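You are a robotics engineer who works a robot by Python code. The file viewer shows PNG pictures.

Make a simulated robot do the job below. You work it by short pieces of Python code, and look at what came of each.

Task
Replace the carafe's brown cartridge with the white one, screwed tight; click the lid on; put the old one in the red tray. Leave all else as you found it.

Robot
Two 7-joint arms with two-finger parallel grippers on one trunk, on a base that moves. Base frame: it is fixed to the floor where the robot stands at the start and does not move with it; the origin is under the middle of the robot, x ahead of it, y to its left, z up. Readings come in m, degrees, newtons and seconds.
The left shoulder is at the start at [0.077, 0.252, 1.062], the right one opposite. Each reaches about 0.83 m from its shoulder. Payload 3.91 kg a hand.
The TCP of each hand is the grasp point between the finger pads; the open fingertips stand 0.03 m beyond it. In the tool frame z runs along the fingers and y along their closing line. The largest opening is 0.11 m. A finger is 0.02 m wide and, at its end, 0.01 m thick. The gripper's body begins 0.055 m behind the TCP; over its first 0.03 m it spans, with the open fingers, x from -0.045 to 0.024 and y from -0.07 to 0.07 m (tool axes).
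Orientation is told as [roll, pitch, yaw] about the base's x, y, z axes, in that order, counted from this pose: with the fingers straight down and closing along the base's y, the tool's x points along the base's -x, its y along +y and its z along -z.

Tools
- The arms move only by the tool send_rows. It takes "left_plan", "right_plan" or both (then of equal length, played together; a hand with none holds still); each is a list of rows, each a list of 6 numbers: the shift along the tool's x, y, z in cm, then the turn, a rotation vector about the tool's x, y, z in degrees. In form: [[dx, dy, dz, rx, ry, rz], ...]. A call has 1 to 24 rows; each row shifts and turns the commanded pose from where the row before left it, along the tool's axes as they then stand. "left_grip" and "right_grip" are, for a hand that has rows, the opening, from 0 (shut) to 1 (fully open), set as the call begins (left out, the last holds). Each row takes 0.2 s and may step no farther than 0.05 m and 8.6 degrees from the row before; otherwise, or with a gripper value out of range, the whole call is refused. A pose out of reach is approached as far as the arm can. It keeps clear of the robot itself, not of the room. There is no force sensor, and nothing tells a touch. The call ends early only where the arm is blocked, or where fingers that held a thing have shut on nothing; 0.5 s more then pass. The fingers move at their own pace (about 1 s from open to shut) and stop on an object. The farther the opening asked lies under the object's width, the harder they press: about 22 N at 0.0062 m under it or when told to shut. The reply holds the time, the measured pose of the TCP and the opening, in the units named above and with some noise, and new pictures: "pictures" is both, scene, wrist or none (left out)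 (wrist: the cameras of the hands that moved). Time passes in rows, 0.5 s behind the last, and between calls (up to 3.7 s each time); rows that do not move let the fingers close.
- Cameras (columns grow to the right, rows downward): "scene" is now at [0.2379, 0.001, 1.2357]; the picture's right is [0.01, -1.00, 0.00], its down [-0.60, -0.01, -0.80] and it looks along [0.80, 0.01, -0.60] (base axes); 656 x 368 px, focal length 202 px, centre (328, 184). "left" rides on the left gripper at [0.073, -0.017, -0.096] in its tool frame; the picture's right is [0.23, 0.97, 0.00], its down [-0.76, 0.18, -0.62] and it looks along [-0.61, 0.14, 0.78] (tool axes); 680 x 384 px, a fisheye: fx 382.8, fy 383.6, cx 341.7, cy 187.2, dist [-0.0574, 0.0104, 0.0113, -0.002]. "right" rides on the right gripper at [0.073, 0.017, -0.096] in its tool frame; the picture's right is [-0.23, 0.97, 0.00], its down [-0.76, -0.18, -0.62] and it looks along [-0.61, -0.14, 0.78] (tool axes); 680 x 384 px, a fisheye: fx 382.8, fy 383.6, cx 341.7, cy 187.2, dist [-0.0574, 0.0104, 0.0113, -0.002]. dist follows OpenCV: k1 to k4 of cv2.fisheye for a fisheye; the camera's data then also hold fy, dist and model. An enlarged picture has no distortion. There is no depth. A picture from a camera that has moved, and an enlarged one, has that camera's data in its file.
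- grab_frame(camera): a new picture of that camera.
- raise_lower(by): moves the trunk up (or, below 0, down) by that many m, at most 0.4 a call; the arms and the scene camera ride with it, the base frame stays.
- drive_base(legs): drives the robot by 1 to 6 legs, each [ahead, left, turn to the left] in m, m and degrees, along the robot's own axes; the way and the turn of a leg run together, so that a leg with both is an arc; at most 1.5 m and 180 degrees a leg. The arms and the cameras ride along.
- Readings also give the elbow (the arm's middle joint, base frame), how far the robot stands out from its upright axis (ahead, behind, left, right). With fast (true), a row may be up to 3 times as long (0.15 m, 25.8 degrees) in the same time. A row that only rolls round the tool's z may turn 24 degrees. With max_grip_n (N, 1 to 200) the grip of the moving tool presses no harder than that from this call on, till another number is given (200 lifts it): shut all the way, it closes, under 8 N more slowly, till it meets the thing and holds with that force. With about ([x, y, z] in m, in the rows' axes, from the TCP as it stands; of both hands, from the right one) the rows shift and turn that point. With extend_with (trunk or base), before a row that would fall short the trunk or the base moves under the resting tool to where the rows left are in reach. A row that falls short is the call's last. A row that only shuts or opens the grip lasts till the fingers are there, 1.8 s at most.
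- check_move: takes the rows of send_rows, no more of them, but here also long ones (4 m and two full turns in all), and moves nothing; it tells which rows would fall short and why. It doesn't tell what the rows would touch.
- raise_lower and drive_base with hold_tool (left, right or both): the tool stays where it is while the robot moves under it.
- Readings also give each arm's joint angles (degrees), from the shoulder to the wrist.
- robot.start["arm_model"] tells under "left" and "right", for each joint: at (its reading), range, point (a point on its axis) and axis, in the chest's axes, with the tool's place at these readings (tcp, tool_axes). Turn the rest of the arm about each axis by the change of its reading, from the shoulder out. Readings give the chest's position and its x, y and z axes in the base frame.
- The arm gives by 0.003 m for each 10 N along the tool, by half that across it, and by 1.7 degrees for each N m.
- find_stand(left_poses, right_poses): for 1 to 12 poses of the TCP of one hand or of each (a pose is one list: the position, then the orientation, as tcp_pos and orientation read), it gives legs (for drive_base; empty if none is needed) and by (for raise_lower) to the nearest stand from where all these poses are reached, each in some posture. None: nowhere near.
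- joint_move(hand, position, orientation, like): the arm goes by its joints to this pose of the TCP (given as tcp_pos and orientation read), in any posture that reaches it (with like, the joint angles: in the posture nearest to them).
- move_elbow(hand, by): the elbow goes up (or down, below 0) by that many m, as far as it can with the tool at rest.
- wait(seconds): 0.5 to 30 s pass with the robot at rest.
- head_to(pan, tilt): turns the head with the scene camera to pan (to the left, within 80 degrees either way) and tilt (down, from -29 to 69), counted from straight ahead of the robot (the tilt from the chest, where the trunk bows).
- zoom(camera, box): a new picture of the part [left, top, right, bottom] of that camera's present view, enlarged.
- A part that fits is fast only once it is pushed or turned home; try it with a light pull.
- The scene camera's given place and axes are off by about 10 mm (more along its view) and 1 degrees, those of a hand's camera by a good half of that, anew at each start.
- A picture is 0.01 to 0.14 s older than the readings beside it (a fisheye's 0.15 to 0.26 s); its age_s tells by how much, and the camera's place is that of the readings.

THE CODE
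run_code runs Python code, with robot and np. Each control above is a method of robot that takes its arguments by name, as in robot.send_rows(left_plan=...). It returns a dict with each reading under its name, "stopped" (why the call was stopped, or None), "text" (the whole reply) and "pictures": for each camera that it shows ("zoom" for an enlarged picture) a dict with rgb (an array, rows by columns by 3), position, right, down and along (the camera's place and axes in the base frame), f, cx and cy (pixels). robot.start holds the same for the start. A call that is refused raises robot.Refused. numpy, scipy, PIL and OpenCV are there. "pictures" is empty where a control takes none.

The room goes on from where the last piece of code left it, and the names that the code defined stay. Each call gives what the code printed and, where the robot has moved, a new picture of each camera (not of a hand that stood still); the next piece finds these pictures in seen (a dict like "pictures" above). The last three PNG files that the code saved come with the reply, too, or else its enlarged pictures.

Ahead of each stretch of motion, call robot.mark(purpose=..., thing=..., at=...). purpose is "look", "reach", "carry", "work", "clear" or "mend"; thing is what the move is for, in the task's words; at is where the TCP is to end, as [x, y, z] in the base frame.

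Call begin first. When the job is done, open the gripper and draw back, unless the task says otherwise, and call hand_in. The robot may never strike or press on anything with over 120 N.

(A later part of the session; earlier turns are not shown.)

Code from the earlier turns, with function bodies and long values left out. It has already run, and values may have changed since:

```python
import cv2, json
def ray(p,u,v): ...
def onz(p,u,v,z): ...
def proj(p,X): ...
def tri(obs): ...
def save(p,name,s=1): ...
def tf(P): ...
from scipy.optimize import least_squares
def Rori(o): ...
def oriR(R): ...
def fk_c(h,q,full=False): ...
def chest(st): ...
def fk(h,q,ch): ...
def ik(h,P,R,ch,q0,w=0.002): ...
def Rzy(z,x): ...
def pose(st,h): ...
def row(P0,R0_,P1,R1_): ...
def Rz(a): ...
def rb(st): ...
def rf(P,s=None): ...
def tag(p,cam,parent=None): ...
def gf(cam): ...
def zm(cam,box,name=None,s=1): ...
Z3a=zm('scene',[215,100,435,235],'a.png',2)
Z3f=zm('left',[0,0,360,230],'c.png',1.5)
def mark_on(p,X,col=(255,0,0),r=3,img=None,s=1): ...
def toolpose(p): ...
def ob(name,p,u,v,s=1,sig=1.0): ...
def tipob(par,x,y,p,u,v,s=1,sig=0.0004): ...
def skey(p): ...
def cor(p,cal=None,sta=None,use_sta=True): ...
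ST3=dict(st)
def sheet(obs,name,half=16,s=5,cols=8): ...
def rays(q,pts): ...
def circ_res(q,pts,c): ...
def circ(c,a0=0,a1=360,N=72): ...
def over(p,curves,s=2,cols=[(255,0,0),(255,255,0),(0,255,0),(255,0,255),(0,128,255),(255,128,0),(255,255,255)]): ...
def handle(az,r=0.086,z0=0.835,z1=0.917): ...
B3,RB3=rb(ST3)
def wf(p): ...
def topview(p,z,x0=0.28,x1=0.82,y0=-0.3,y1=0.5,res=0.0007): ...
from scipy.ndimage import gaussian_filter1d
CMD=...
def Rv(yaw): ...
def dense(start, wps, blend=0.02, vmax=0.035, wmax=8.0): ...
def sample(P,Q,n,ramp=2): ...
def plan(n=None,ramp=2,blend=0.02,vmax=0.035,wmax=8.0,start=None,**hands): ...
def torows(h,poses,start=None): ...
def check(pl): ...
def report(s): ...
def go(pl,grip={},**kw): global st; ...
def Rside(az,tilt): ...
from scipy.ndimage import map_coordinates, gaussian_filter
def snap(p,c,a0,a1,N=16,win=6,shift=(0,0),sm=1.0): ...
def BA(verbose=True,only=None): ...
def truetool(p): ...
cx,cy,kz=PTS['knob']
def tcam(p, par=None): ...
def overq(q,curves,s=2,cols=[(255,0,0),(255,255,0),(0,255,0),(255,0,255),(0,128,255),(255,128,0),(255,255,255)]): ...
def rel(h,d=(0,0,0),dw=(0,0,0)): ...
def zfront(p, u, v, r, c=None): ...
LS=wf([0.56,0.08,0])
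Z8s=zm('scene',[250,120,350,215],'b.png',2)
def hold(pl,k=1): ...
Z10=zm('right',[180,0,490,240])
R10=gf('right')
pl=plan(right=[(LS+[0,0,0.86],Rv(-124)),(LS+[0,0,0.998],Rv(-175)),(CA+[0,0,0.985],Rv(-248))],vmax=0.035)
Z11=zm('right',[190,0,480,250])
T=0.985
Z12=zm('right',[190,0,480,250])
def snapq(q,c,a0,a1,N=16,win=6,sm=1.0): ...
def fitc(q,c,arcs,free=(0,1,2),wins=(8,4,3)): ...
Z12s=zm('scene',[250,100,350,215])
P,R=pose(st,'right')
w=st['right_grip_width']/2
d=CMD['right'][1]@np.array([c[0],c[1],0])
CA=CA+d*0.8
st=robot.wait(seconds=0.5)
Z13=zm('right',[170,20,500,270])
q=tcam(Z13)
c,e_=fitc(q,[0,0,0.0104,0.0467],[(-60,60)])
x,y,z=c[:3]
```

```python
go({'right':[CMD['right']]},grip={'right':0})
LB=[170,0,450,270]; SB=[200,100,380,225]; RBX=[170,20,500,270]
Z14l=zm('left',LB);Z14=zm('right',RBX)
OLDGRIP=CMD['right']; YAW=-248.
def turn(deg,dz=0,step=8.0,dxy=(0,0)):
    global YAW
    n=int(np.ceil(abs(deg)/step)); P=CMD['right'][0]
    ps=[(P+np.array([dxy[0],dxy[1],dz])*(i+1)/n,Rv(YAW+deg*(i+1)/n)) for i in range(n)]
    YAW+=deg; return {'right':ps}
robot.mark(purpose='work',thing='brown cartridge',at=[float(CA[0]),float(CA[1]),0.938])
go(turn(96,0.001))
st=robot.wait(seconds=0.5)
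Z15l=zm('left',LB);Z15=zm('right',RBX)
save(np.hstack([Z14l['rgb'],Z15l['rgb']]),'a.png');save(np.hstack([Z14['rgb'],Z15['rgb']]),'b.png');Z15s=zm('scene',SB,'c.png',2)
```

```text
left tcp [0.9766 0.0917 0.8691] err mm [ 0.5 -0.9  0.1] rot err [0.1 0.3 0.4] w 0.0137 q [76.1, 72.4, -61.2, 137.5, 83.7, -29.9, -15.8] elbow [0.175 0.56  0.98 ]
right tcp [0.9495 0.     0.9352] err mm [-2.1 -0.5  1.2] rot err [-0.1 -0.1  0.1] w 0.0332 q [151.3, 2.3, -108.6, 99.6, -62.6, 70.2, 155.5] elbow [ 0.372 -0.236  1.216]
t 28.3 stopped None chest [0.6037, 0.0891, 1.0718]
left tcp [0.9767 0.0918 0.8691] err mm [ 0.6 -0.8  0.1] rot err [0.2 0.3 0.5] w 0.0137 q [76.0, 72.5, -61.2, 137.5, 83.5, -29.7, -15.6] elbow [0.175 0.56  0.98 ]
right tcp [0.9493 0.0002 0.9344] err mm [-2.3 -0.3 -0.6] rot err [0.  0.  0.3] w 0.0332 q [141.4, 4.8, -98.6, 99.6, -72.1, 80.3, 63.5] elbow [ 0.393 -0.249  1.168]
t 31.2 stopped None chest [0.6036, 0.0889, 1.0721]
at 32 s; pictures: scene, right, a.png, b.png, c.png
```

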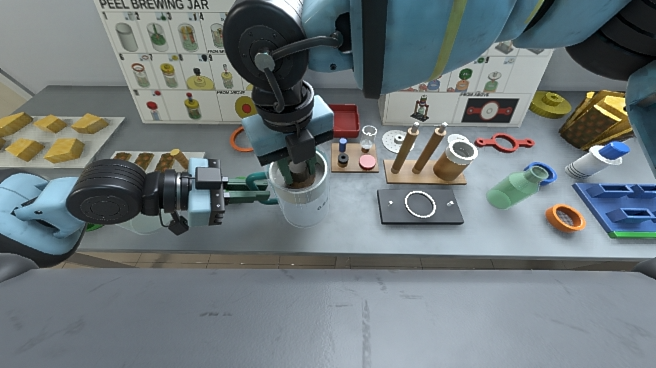

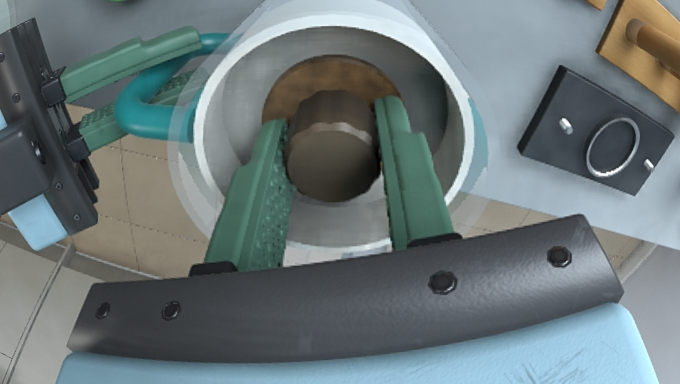

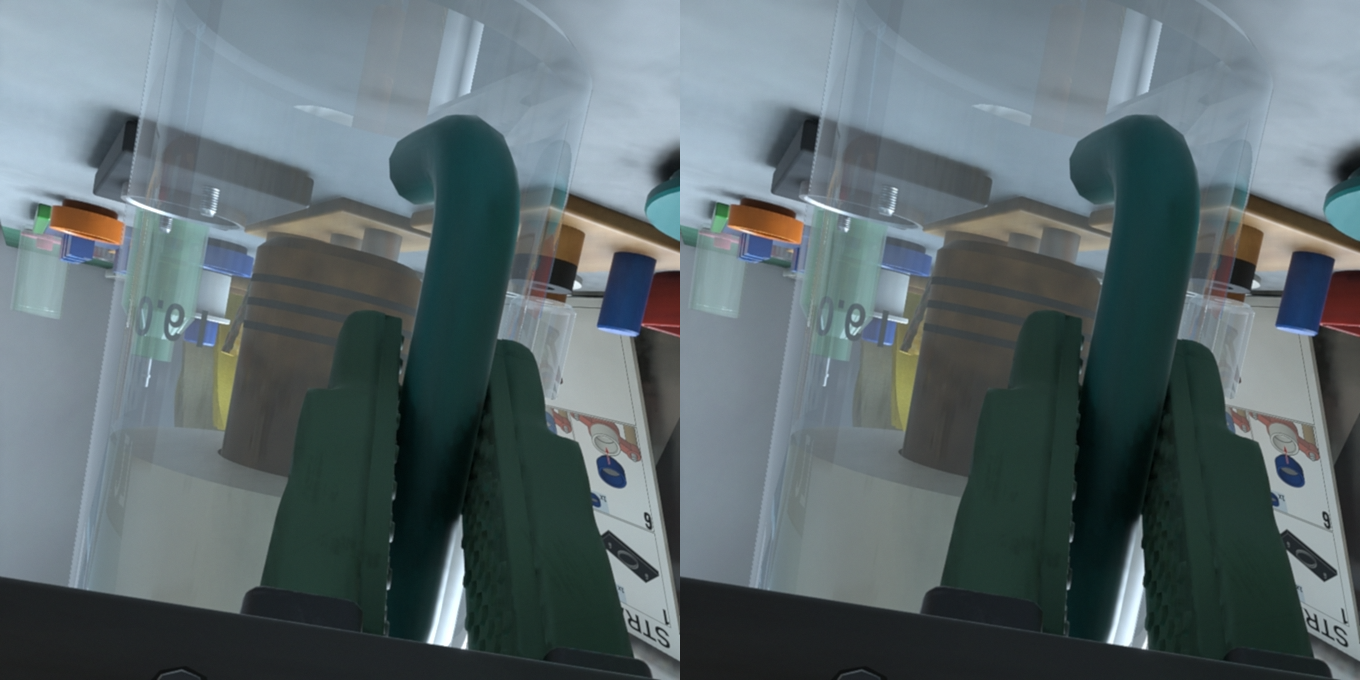

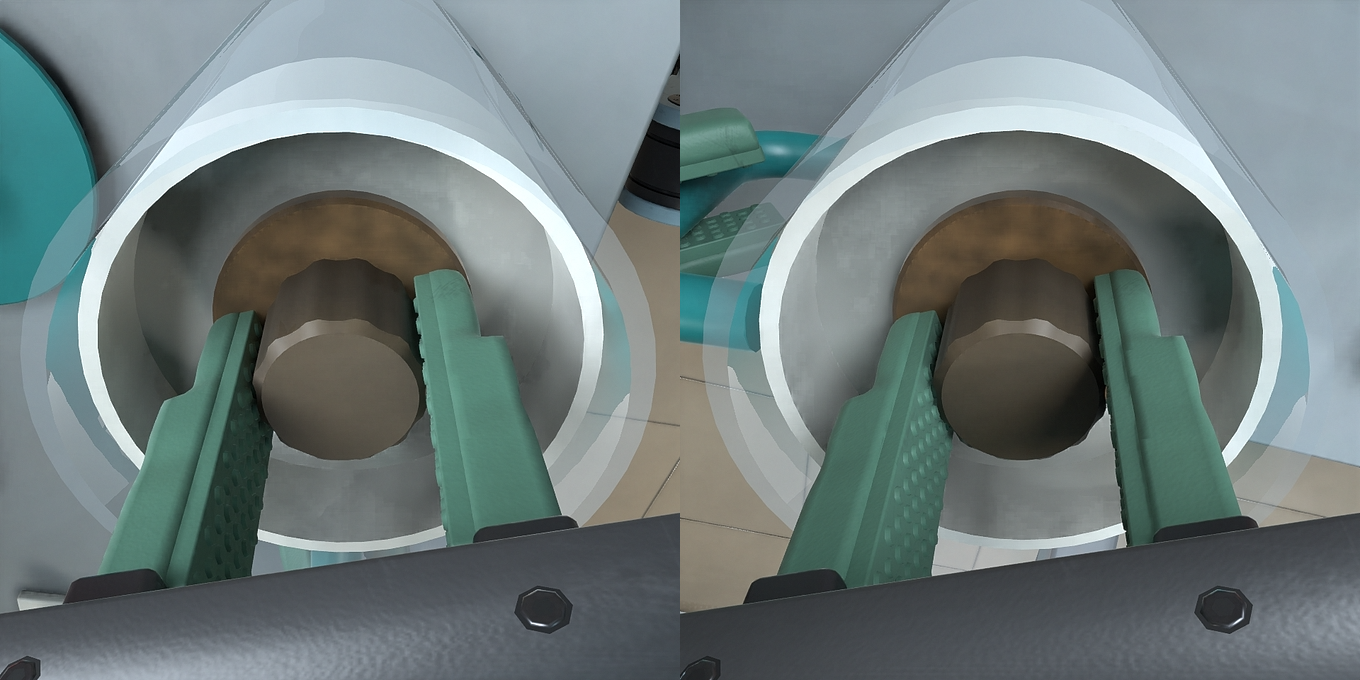

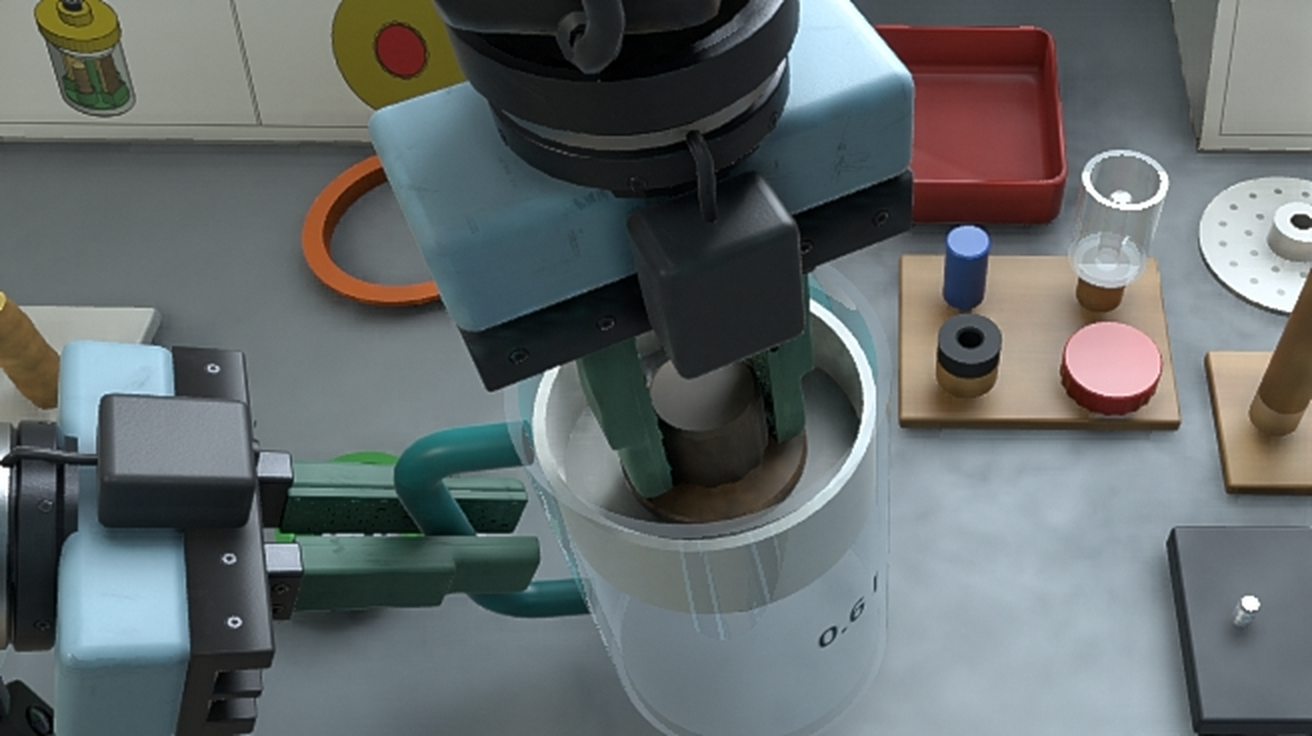

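```python
def shift(a,b,box):
    x0,y0,x1,y1=box; g=lambda p: cv2.cvtColor(p['rgb'],cv2.COLOR_RGB2LAB).astype(np.float32)
    A=g(a)[y0:y1,x0:x1]; m=40; B=g(b)[y0-m:y1+m,x0-4:x1+4]
    r=cv2.matchTemplate(B,A,cv2.TM_CCOEFF_NORMED); r=cv2.resize(r,None,fx=10,fy=10,interpolation=cv2.INTER_CUBIC); _,mx,_,loc=cv2.minMaxLoc(r)
    return round((loc[0]+.5)/10-.5-4,2),round((loc[1]+.5)/10-.5-m,2),round(mx,2)
def rise(p): print('stripes',shift(Z14l,p,(262,255,335,350)),'label',shift(Z14l,p,(132,298,182,348)))
rise(Z15l)
ims=[]
for deg,dz in [(120,0.002),(112,0.0012)]:
    go(turn(deg,dz)); p=zm('left',LB); rise(p); ims.append(p['rgb'])
    if st['stopped']: break
st=robot.wait(seconds=0.5)
Z16l=zm('left',LB);Z16=zm('right',RBX);rise(Z16l)
save(np.hstack([ims[0],Z16l['rgb']]),'a.png');save(np.hstack([Z14['rgb'],Z16['rgb']]),'b.png');Z16s=zm('scene',SB,'c.png',2)
```

```text
stripes (-0.35, 3.25, 0.88) label (0.65, -0.15, 0.89)
left tcp [0.9766 0.0917 0.8692] err mm [ 0.5 -0.9  0.2] rot err [0.  0.1 0.2] w 0.0137 q [75.9, 72.4, -61.3, 137.4, 83.7, -29.6, -16.2] elbow [0.175 0.563 0.98 ]
right tcp [0.9504 0.0004 0.9361] err mm [-1.2 -0.1 -0.9] rot err [-0.  -0.1  0.1] w 0.0332 q [132.9, 5.5, -90.0, 99.7, -79.5, 89.3, -54.1] elbow [ 0.404 -0.252  1.126]
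t 35.0 stopped None chest [0.6043, 0.0888, 1.0724]
stripes (-0.55, 7.35, 0.84) label (1.35, -0.25, 0.98)
left tcp [0.9768 0.0917 0.8691] err mm [ 0.7 -0.9  0.1] rot err [0.  0.3 0.2] w 0.0137 q [75.6, 72.2, -61.6, 137.0, 83.9, -29.4, -16.7] elbow [0.178 0.563 0.986]
right tcp [0.9511 0.0006 0.9364] err mm [-0.5  0.1 -1.8] rot err [-0.1 -0.1 -0.1] w 0.0332 q [127.1, 5.1, -84.6, 99.4, -84.1, 94.9, -165.1] elbow [ 0.41  -0.253  1.098]
t 38.1 stopped None chest [0.6029, 0.0894, 1.076]
stripes (-0.55, 11.25, 0.88) label (1.45, -0.05, 1.0)
stripes (-3.25, 10.65, 0.88) label (1.55, -0.25, 1.0)
at 39 s; pictures: scene, right, a.png, b.png, c.png
```

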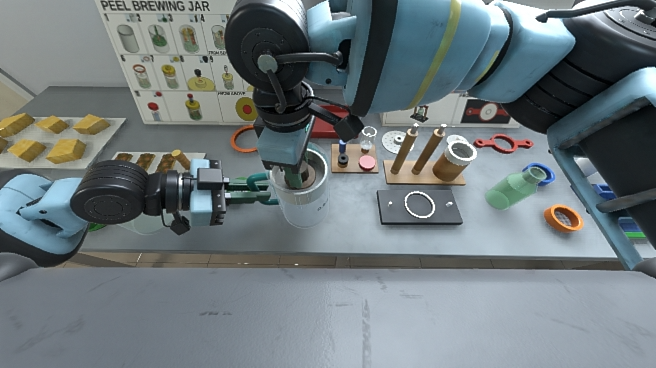

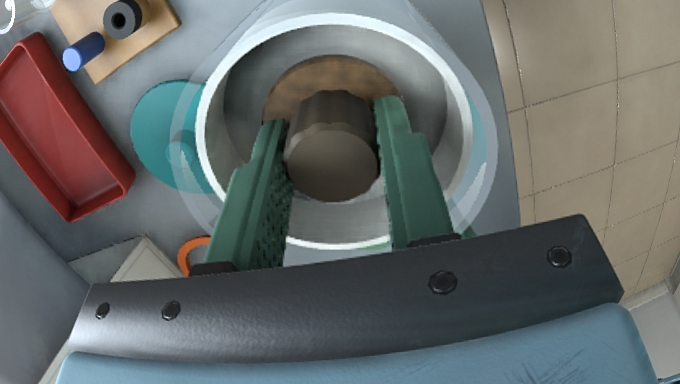

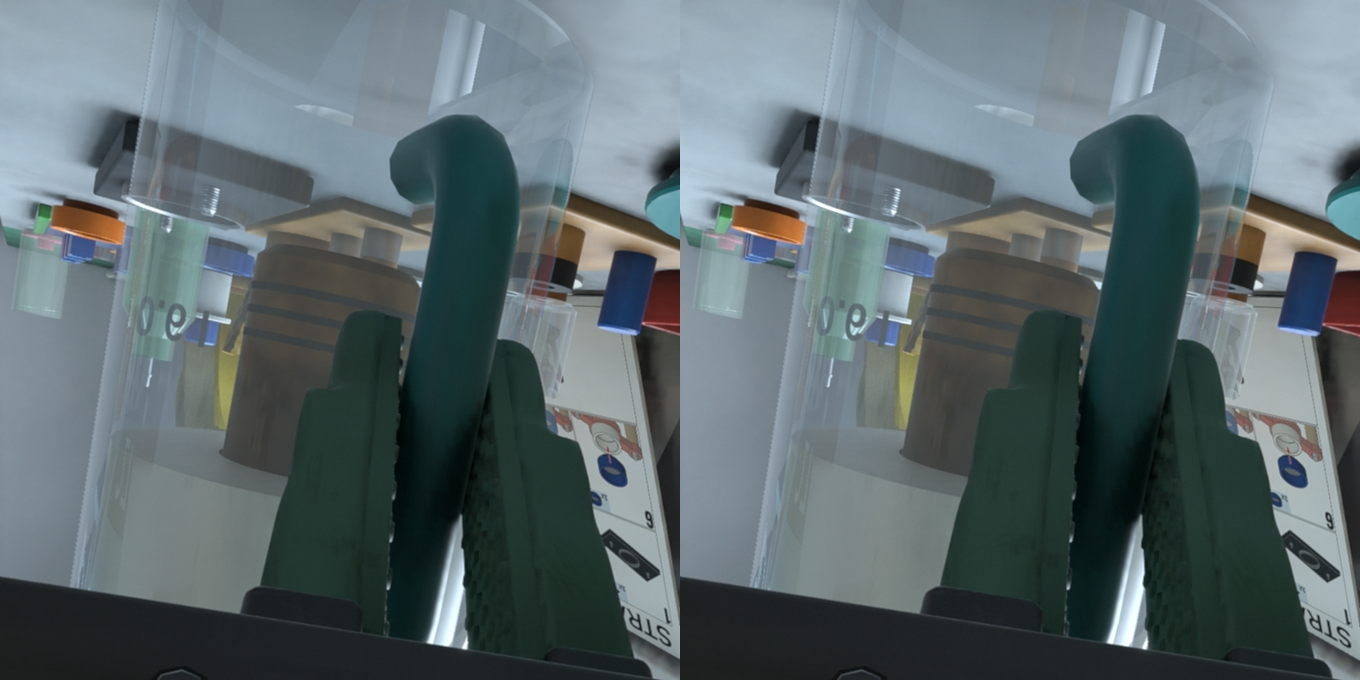

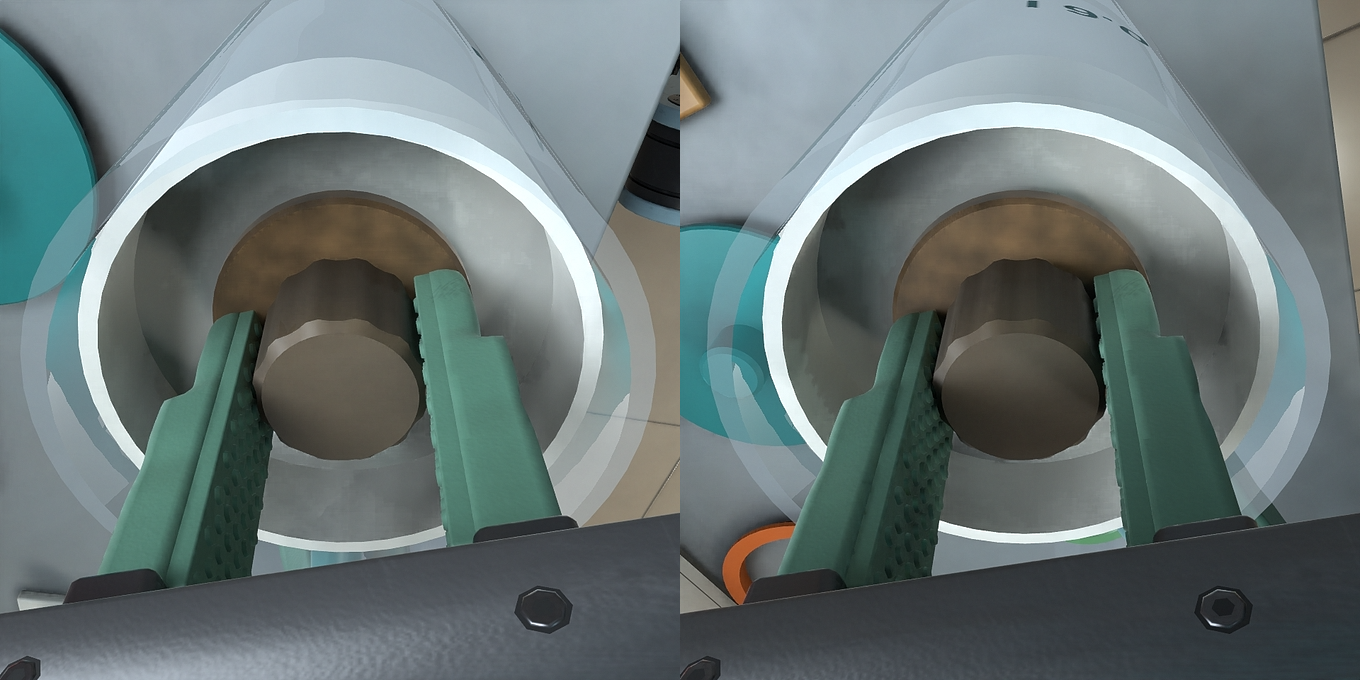

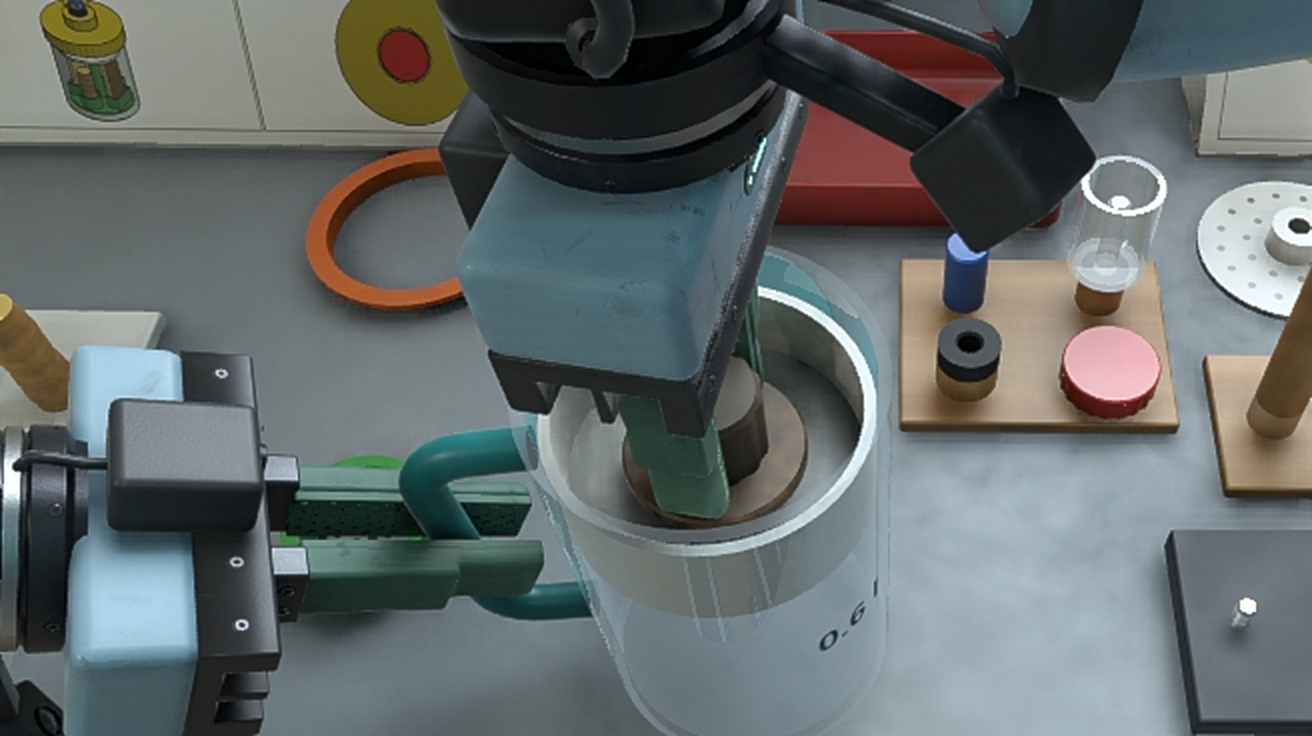

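```python
def roll(deg,step=22.,ramp=True):
    global YAW
    n=int(np.ceil(abs(deg)/step))+(1 if ramp else 0); v=np.ones(n)
    if ramp: v[0]=v[-1]=0.5
    f=np.cumsum(v)/v.sum(); P=CMD['right'][0]
    ps=[(P,Rv(YAW+deg*x)) for x in f]; YAW+=deg; return {'right':ps}
go({'right':[rel('right',dw=(0,0,-0.0014))]*2},grip={'right':0.43})
go(roll(-240))
go({'right':[CMD['right']]},grip={'right':0})
Z17=zm('right',RBX);p=zm('left',LB);rise(p)
def screw(deg,dz,step=16.):
    # one short row that also shifts along the axis, then rolls only
    global YAW
    sg=np.sign(deg); P=CMD['right'][0]+[0,0,dz]; n=int(np.ceil((abs(deg)-8)/step))
    ang=[8*sg]+[8*sg+(deg-8*sg)*(i+1)/n for i in range(n)]
    ps=[(P,Rv(YAW+a)) for a in ang]; YAW+=deg; return {'right':ps}
go(screw(72,0.0022))
st=robot.wait(seconds=0.5)
Z18l=zm('left',LB);Z18=zm('right',RBX);rise(Z18l)
save(np.hstack([p['rgb'],Z18l['rgb']]),'a.png');save(np.hstack([Z17['rgb'],Z18['rgb']]),'b.png')
```

```text
left tcp [0.9768 0.0918 0.8691] err mm [ 0.7 -0.8  0.1] rot err [0.  0.3 0.2] w 0.0137 q [75.6, 72.2, -61.6, 137.0, 83.9, -29.4, -16.8] elbow [0.178 0.563 0.986]
right tcp [0.9513 0.0007 0.9363] err mm [-0.3  0.2 -0.5] rot err [-0.   0.1 -0.2] w 0.0473 q [127.0, 5.1, -84.6, 99.4, -84.2, 94.9, -165.1] elbow [ 0.41  -0.253  1.098]
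t 39.0 stopped None chest [0.6028, 0.0895, 1.0761]
left tcp [0.9766 0.0918 0.8691] err mm [ 0.5 -0.8  0.1] rot err [0.  0.3 0.2] w 0.0137 q [75.6, 72.2, -61.6, 137.0, 83.9, -29.4, -16.7] elbow [0.178 0.563 0.986]
right tcp [0.9512 0.0007 0.9361] err mm [-0.4  0.2 -0.7] rot err [-0.1 -0.1 -0.1] w 0.0473 q [138.0, 4.9, -95.9, 99.3, -74.9, 83.4, 72.7] elbow [ 0.398 -0.253  1.156]
t 41.8 stopped None chest [0.6028, 0.0896, 1.0761]
left tcp [0.9766 0.0918 0.8691] err mm [ 0.5 -0.8  0.1] rot err [0.  0.3 0.2] w 0.0137 q [75.5, 72.3, -61.6, 137.0, 84.0, -29.4, -16.8] elbow [0.178 0.563 0.986]
right tcp [0.9514 0.0002 0.9361] err mm [-0.2 -0.3 -0.7] rot err [-0.2 -0.1 -0.1] w 0.0334 q [138.0, 5.0, -95.9, 99.3, -74.9, 83.4, 72.7] elbow [ 0.398 -0.253  1.156]
t 42.7 stopped None chest [0.6028, 0.0894, 1.0762]
stripes (-0.85, 9.65, 0.87) label (2.25, -0.25, 0.99)
left tcp [0.9767 0.0916 0.8692] err mm [ 0.6 -1.   0.2] rot err [0.  0.2 0.1] w 0.0137 q [75.9, 72.4, -61.3, 137.3, 84.1, -29.7, -16.6] elbow [0.173 0.56  0.983]
right tcp [0.9508 0.0005 0.9368] err mm [-0.8  0.  -2.2] rot err [-0.1 -0.2 -0.2] w 0.0333 q [134.3, 5.3, -91.3, 99.6, -78.4, 87.9, 2.0] elbow [ 0.407 -0.252  1.132]
t 44.2 stopped None chest [0.6044, 0.09, 1.0745]
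stripes (-0.25, 12.35, 0.93) label (2.55, -0.15, 0.99)
at 45 s; pictures: scene, right, a.png, b.png
```

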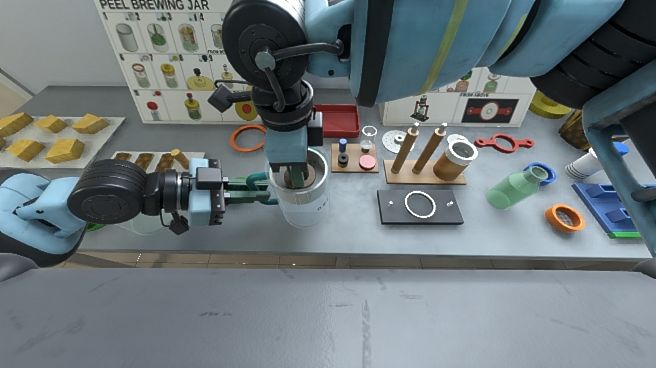

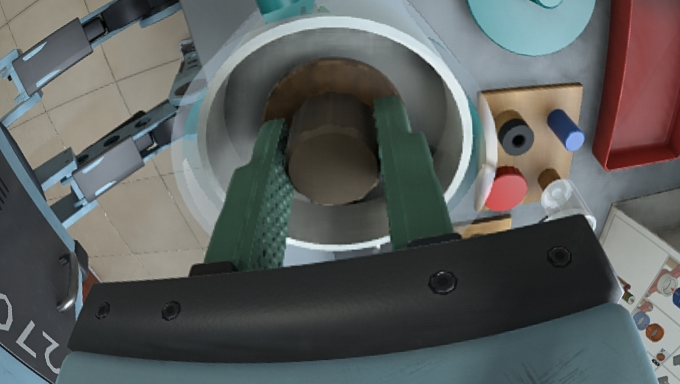

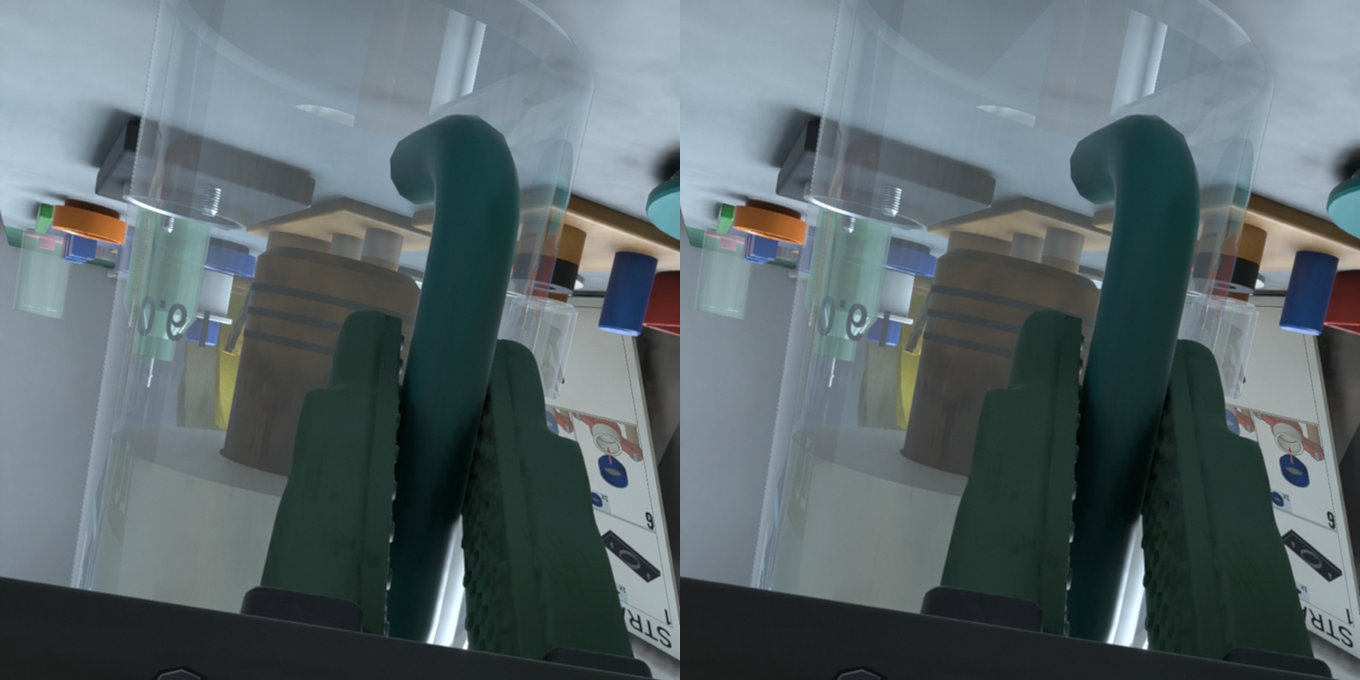

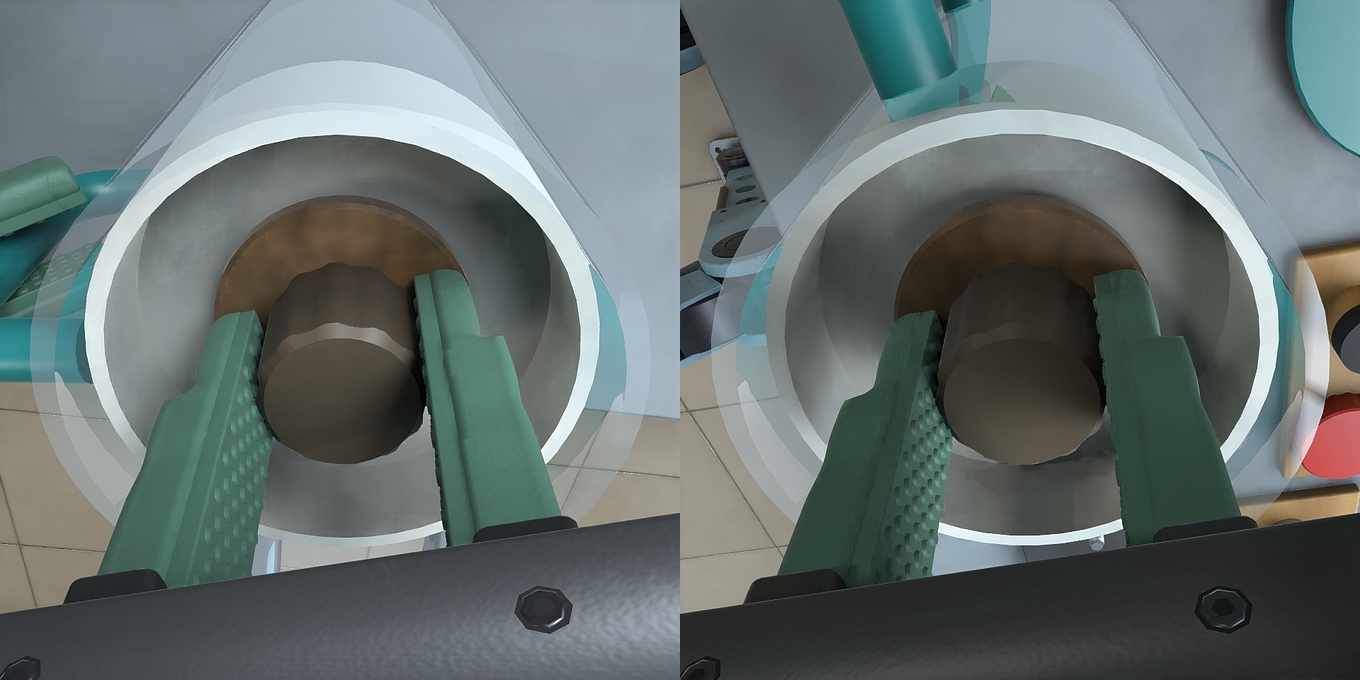

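```python
for k in range(2):
    go(screw(84,0.0008)); p=zm('left',LB); rise(p)
    ez=st['right_tcp_pos'][2]-CMD['right'][0][2]
    if st['stopped'] or ez>-0.0012: break
st=robot.wait(seconds=0.5);report(st);print(YAW)
Z19l=zm('left',LB);Z19=zm('right',RBX);rise(Z19l)
save(np.hstack([Z19['rgb'],Z19l['rgb']]),'a.png')
```

```text
left tcp [0.9771 0.0918 0.8691] err mm [ 1.  -0.8  0.1] rot err [-0.2  0.3  0.4] w 0.0137 q [75.4, 72.3, -61.6, 137.1, 83.6, -29.2, -16.5] elbow [0.172 0.56  0.982]
right tcp [0.9498 0.0009 0.9377] err mm [-1.8  0.4 -2.1] rot err [ 0.2 -0.1  0. ] w 0.0333 q [129.5, 5.3, -87.0, 99.4, -82.1, 92.3, -81.6] elbow [ 0.407 -0.252  1.113]
t 46.2 stopped None chest [0.603, 0.0907, 1.0775]
stripes (-0.45, 14.65, 0.84) label (4.35, -0.55, 0.8)
left tcp [0.977  0.0922 0.8691] err mm [ 0.9 -0.4  0.1] rot err [-0.2  0.3  0.3] w 0.0137 q [75.6, 72.5, -61.5, 137.2, 84.2, -29.2, -16.9] elbow [0.175 0.561 0.982]
right tcp [ 0.9501 -0.0008  0.9388] err mm [-1.5 -1.3 -1.8] rot err [-0.1 -0.1  0. ] w 0.0333 q [126.8, 5.1, -83.8, 99.3, -84.3, 95.8, -165.2] elbow [ 0.41  -0.252  1.094]
t 48.0 stopped None chest [0.6039, 0.0889, 1.0746]
stripes (-1.45, 17.45, 0.79) label (4.35, -0.45, 0.89)
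left tcp [0.9768 0.092  0.8692] err mm [ 0.7 -0.6  0.2] rot err [-0.1  0.2  0.1] w 0.0137 q [75.7, 72.4, -61.5, 137.2, 84.2, -29.3, -17.0] elbow [0.175 0.561 0.982]
right tcp [ 0.9497 -0.0008  0.9388] err mm [-1.9 -1.3 -1.8] rot err [-0.   0.1 -0.1] w 0.0333 q [126.8, 5.2, -83.8, 99.5, -84.3, 95.7, -165.0] elbow [ 0.41  -0.252  1.094]
t 48.5 stopped None chest [0.6041, 0.0889, 1.0746]
80.0
stripes (-0.55, 17.65, 0.79) label (4.35, -0.45, 0.88)
at 48 s; pictures: scene, right, a.png
```

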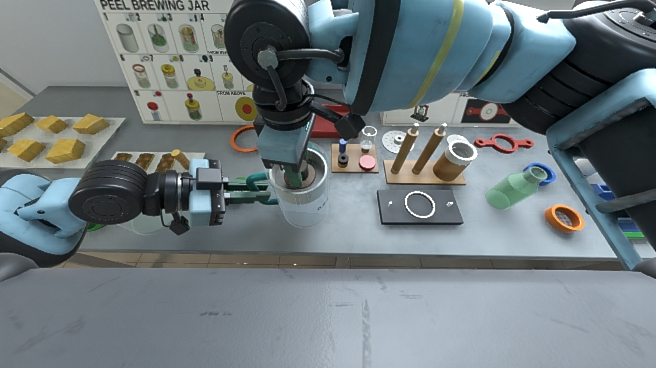

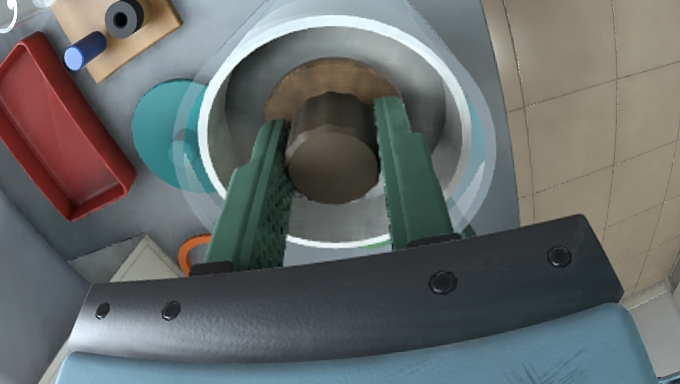

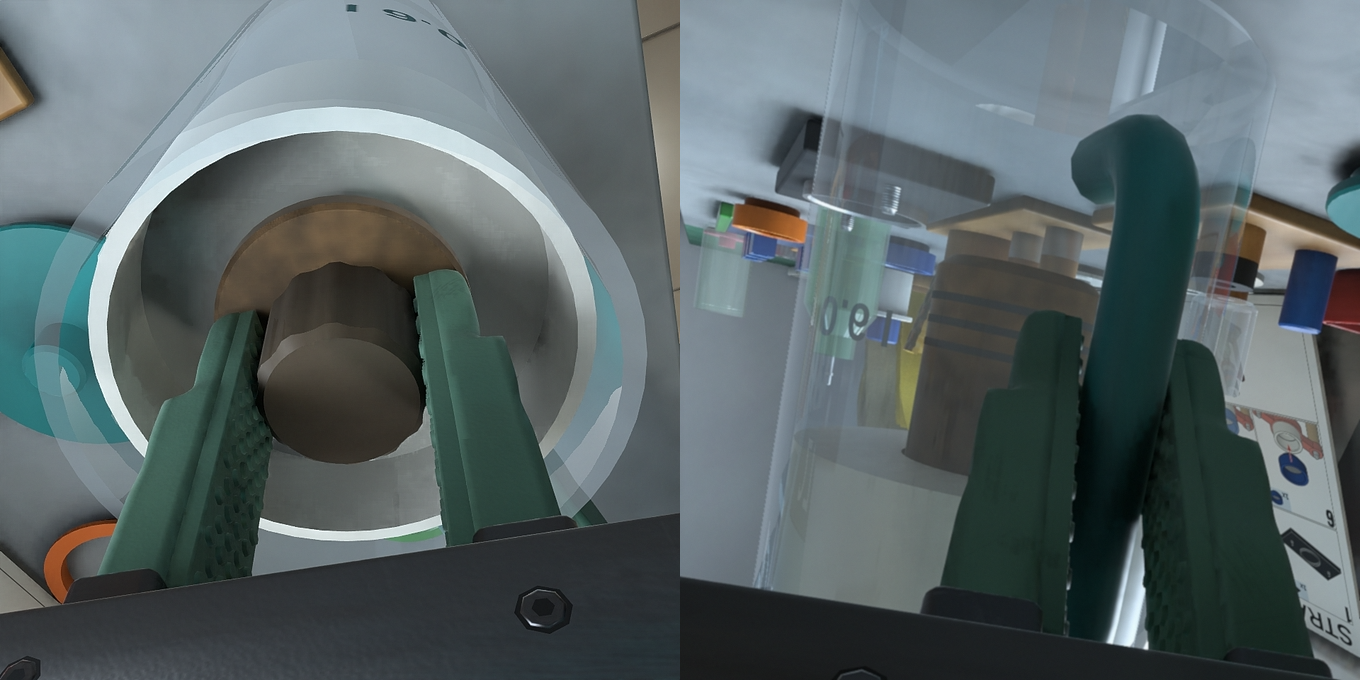

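```python
go({'right':[rel('right',dw=(0,0,z)) for z in [0.0013,0.0026]]})
st=robot.wait(seconds=0.5);report(st)
Z20l=zm('left',LB);Z20=zm('right',RBX);rise(Z20l)
save(np.hstack([Z20['rgb'],Z20l['rgb']]),'a.png')
```

```text
left tcp [0.9765 0.0918 0.8695] err mm [ 0.4 -0.8  0.5] rot err [-0.3  0.2  0.2] w 0.0137 q [75.6, 72.4, -61.5, 137.2, 84.4, -29.2, -17.2] elbow [0.175 0.561 0.982]
right tcp [0.9498 0.0002 0.9393] err mm [-1.8 -0.3 -3.9] rot err [-0.1 -0.1 -0.3] w 0.0333 q [126.9, 5.1, -83.8, 99.6, -84.2, 95.9, -164.9] elbow [ 0.411 -0.247  1.093]
t 49.1 stopped None chest [0.6041, 0.0889, 1.0746]
left tcp [0.9767 0.0918 0.8696] err mm [ 0.6 -0.8  0.6] rot err [-0.3  0.3  0. ] w 0.0137 q [75.6, 72.4, -61.5, 137.2, 84.4, -29.2, -17.2] elbow [0.175 0.561 0.982]
right tcp [0.95   0.0003 0.9394] err mm [-1.6 -0.2 -3.8] rot err [-0.1 -0.1 -0.3] w 0.0333 q [127.0, 5.1, -83.8, 99.5, -84.2, 95.9, -164.9] elbow [ 0.411 -0.247  1.093]
t 49.6 stopped None chest [0.6041, 0.0889, 1.0746]
stripes (-1.35, 17.65, 0.8) label (4.35, -0.45, 0.89)
at 50 s; pictures: scene, a.png
```

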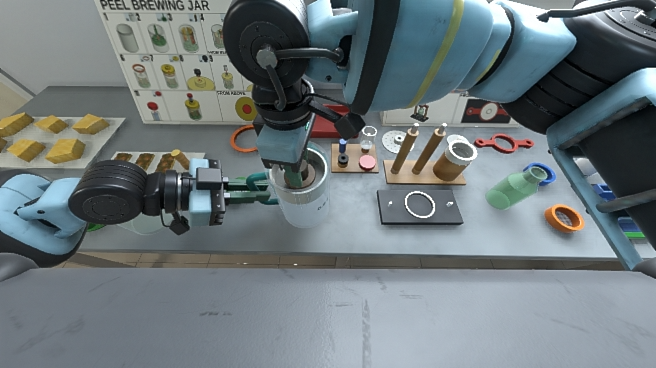

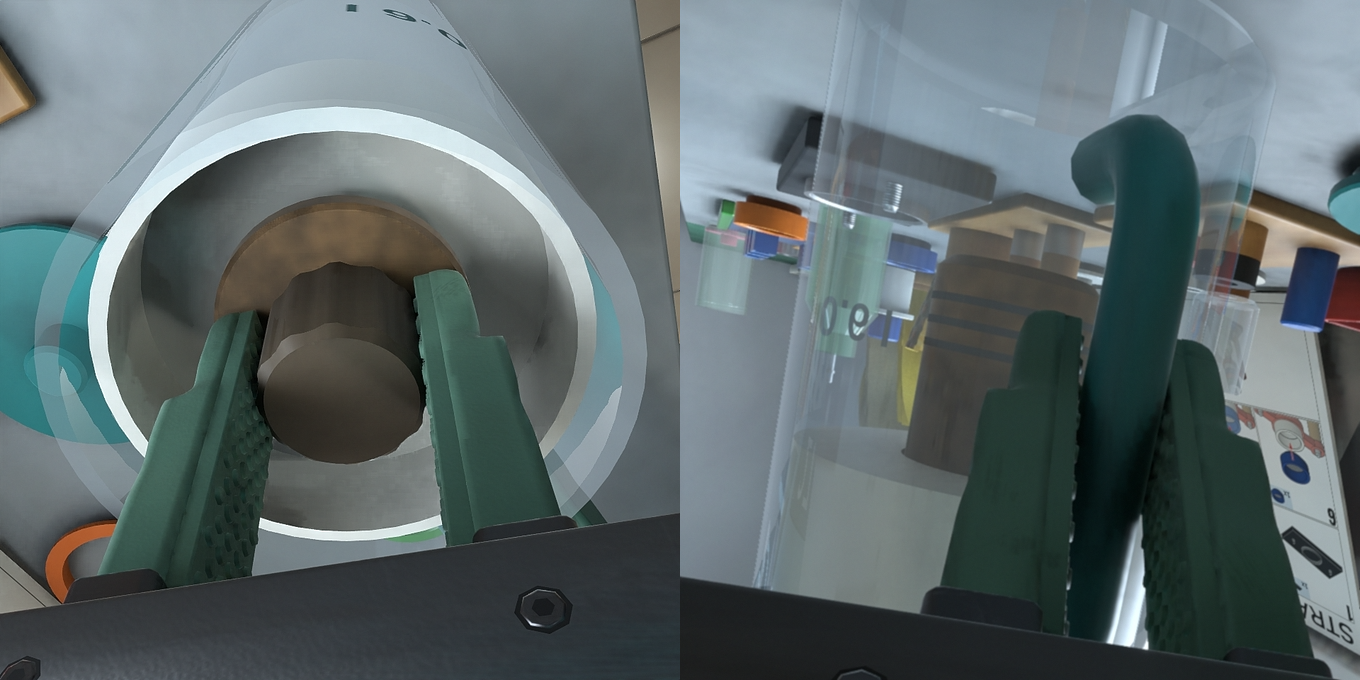

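```python
go({'right':[rel('right',dw=(0,0,-0.0042))]})
go({'right':[CMD['right']]},grip={'right':0.43})
go(roll(-324))
go({'right':[CMD['right']]},grip={'right':0})
p=zm('left',LB);rise(p); last=shift(Z14l,p,(262,255,335,350))[1]
ims=[]
for k,dz in enumerate([0.003,0.0009,0.0009]):
    go(screw(108,dz,step=18)); p=zm('left',LB); rise(p); ims.append(p['rgb'])
    now=shift(Z14l,p,(262,255,335,350))[1]
    ez=st['right_tcp_pos'][2]-CMD['right'][0][2]
    if st['stopped'] or ez>-0.0012 or abs(now-last-3.6)>2.5: break
    last=now
print(YAW)
Z21=zm('right',RBX)
save(np.hstack([Z21['rgb'],p['rgb']]),'a.png')
```

```text
left tcp [0.9768 0.0922 0.8691] err mm [ 0.7 -0.4  0.1] rot err [-0.1  0.3  0.1] w 0.0137 q [75.6, 72.5, -61.5, 137.2, 84.3, -29.3, -17.1] elbow [0.175 0.561 0.982]
right tcp [0.9509 0.0007 0.9395] err mm [-0.7  0.2  0.5] rot err [ 0.  -0.1 -0.3] w 0.0333 q [126.8, 5.1, -83.8, 99.5, -84.4, 95.8, -164.9] elbow [ 0.412 -0.251  1.095]
t 50.2 stopped None chest [0.6039, 0.0889, 1.0747]
left tcp [0.9767 0.0921 0.8691] err mm [ 0.6 -0.5  0.1] rot err [0.1 0.2 0.3] w 0.0137 q [75.7, 72.4, -61.5, 137.2, 84.1, -29.5, -16.8] elbow [0.172 0.562 0.983]
right tcp [0.9484 0.0018 0.939 ] err mm [-3.2  1.3 -0. ] rot err [-0.1 -0.1 -0.2] w 0.0473 q [126.8, 5.1, -83.7, 99.7, -84.3, 95.7, -164.8] elbow [ 0.412 -0.251  1.095]
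t 51.0 stopped None chest [0.6038, 0.0892, 1.0746]
left tcp [0.9766 0.0919 0.8691] err mm [ 0.5 -0.7  0.1] rot err [0.1 0.2 0.3] w 0.0137 q [75.5, 72.3, -61.7, 137.0, 84.0, -29.4, -16.9] elbow [0.172 0.56  0.982]
right tcp [ 0.9497 -0.0002  0.9382] err mm [-1.9 -0.7 -0.8] rot err [-0.1  0.1 -0.3] w 0.0473 q [144.6, 4.1, -102.3, 99.4, -68.8, 76.8, 154.5] elbow [ 0.387 -0.246  1.189]
t 54.6 stopped None chest [0.6021, 0.0903, 1.0761]
left tcp [0.9766 0.0918 0.8692] err mm [ 0.5 -0.8  0.2] rot err [0.  0.3 0.1] w 0.0137 q [75.5, 72.3, -61.7, 137.0, 84.1, -29.3, -17.0] elbow [0.172 0.56  0.982]
right tcp [ 0.9499 -0.0003  0.9384] err mm [-1.7 -0.8 -0.6] rot err [ 0.   0.  -0.4] w 0.0332 q [144.7, 4.1, -102.3, 99.4, -68.9, 76.7, 154.7] elbow [ 0.387 -0.246  1.189]
t 55.4 stopped None chest [0.6023, 0.0902, 1.076]
stripes (-1.55, 16.65, 0.82) label (4.35, -0.35, 0.92)
left tcp [0.977  0.0917 0.8692] err mm [ 0.9 -0.9  0.2] rot err [0.  0.3 0.1] w 0.0137 q [75.7, 72.3, -61.5, 137.1, 84.0, -29.5, -16.8] elbow [0.175 0.562 0.983]
right tcp [0.9488 0.0006 0.939 ] err mm [-2.8  0.1 -3. ] rot err [-0.1 -0.1 -0.3] w 0.0327 q [135.9, 5.4, -93.0, 99.4, -76.9, 86.1, 49.5] elbow [ 0.401 -0.254  1.143]
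t 57.3 stopped None chest [0.6043, 0.0898, 1.0752]
stripes (-1.45, 20.65, 0.81) label (4.35, 0.05, 0.89)
left tcp [0.977  0.0919 0.8692] err mm [ 0.9 -0.7  0.2] rot err [0.  0.2 0.1] w 0.0137 q [75.9, 72.4, -61.4, 137.2, 84.2, -29.6, -16.8] elbow [0.173 0.56  0.983]
right tcp [0.9504 0.0015 0.94  ] err mm [-1.2  1.  -2.9] rot err [-0.  -0.1 -0.1] w 0.0327 q [130.9, 5.3, -87.4, 99.4, -81.0, 92.0, -57.5] elbow [ 0.407 -0.253  1.117]
t 59.2 stopped None chest [0.6033, 0.0893, 1.0736]
stripes (-0.65, 24.55, 0.81) label (4.35, -0.05, 0.92)
left tcp [0.9767 0.0917 0.8691] err mm [ 0.6 -0.9  0.1] rot err [-0.2  0.4  0.1] w 0.0137 q [75.5, 72.2, -61.6, 137.0, 84.0, -29.3, -16.9] elbow [0.173 0.562 0.985]
right tcp [0.9499 0.0001 0.9434] err mm [-1.7 -0.4 -0.4] rot err [ 0.1 -0.1 -0.2] w 0.0327 q [126.1, 5.0, -82.7, 99.4, -84.8, 96.8, -164.8] elbow [ 0.41  -0.25   1.092]
t 61.1 stopped None chest [0.6044, 0.0898, 1.0768]
stripes (-4.35, 35.75, 0.72) label (4.35, -0.45, 0.88)
80.0
at 61 s; pictures: scene, right, a.png
```

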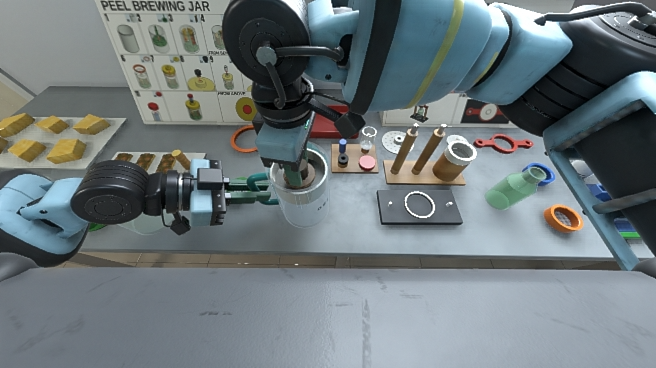

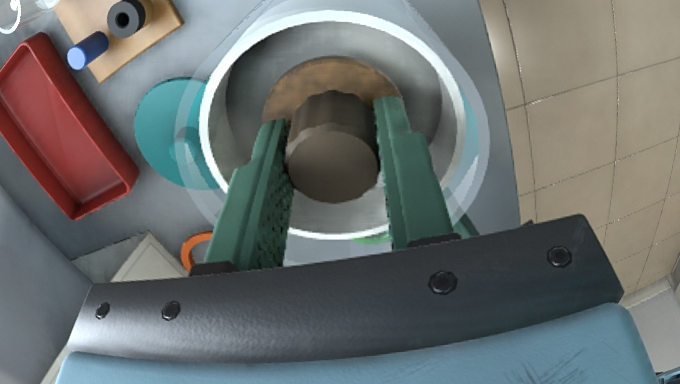

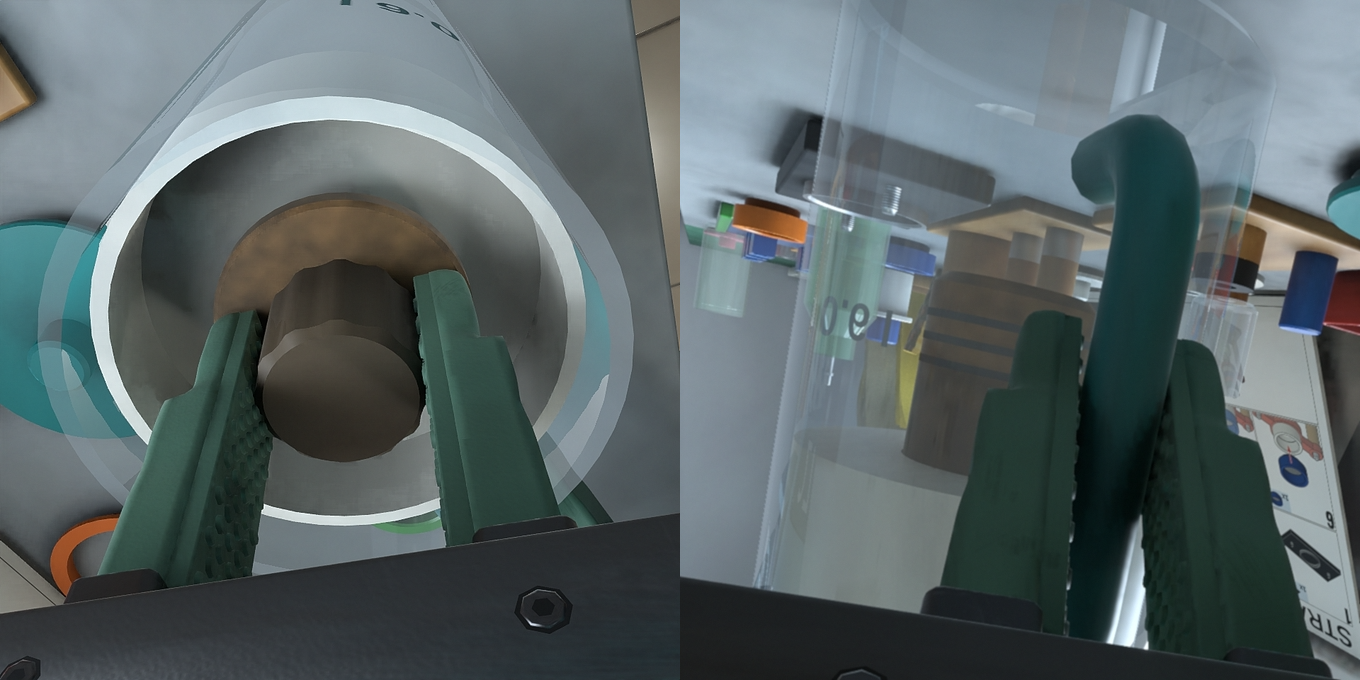

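```python
c,e_=fitc(tcam(Z21),[0,-0.001,0.019,0.0467],[(-60,60),(175,200)]); print(c,e_, CMD['right'][1]@np.r_[c[:2],0])
Z22s=zm('scene',SB)
print(fitc(cor(Z22s),[cx,cy,0.9246,0.0503],[(70,260)],free=(0,1),wins=(4,2)))
print('tray rim corner FR',tri([(cor(Z3a),843/2,164/2),(cor(Z3f),197/1.5,444/1.5)]),'FL',tri([(cor(Z3a),507/2,163/2),(cor(Z3f),602/1.5,533/1.5)]),'BR',tri([(cor(Z3a),832/2,25/2),(cor(Z3f),300/1.5,653/1.5)]))
for uv in [(843,164),(507,163),(832,25),(523,23)]: print(rf(onz(cor(Z3a),uv[0]/2,uv[1]/2,0.809),ST3))
for z in [0.779,0.782,0.785]: print(z,rf(onz(cor(Z3a),680/2,66/2,z),ST3))
P0=CMD['right'][0]+CMD['right'][1]@np.r_[c[:2],0]*0.8
for xy in [(0.68,-0.04),(0.685,-0.035),(0.69,-0.035),(0.68,-0.025)]:
    TS=wf([*xy,0])
    pl=plan(right=[(P0+[0,0,0.06],Rv(80)),(np.r_[P0[:2],1.068],Rv(65)),(TS+[0,0,1.0]-wf([0.05,0,0])+B3,Rv(0)),(TS+[0,0,0.945],Rv(-15)),(TS+[0,0,0.884],Rv(-20))])
    print(xy,end=' ');check(pl)
```

```text
[-0.0003 -0.0011  0.0198  0.0467] 0.11291238915391208 [ 0.0011 -0.0003  0.    ]
(array([ 0.9521, -0.0002,  0.9246,  0.0503]), 0.16823328771583743)
tray rim corner FR (array([ 1.1034, -0.2162,  0.8037]), [0.0006175070531212136, 0.000617507053121029]) FL (array([ 1.1732, -0.0565,  0.804 ]), [4.753191534211135e-05, 4.7531915342242984e-05]) BR (array([ 1.2085, -0.2647,  0.8024]), [0.00041614465296786724, 0.0004161446529676694])
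[ 0.6352 -0.0821  0.809 ]
[0.6355 0.0904 0.809 ]
[ 0.7476 -0.0845  0.809 ]
[0.749 0.091 0.809]
0.779 [0.7501 0.0016 0.779 ]
0.782 [0.7463 0.0016 0.782 ]
0.785 [0.7425 0.0016 0.785 ]
(0.68, -0.04) 18 rows: every row is in reach
(0.685, -0.035) 18 rows: right hand would fall short: row 16 (row 16: the arm would meet the robot's body; short by 0.014 m and 2.0 degrees; another posture of the arm reaches the last pose; with extend_with the robot looks for a place from which the rows are in reach)
(0.69, -0.035) 18 rows: right hand would fall short: row 15, 16 (row 15: the arm is stretched; short by 0.008 m and 2.0 degrees; the last pose is in reach with the trunk moved by -0.05 m; with extend_with the robot looks for a place from which the rows are in reach)
(0.68, -0.025) 18 rows: right hand would fall short: row 16 (row 16: the arm would meet the robot's body; short by 0.009 m and 1.0 degrees; another posture of the arm reaches the last pose; with extend_with the robot looks for a place from which the rows are in reach)
at 61 s; pictures: scene, 214_zoom.png
```

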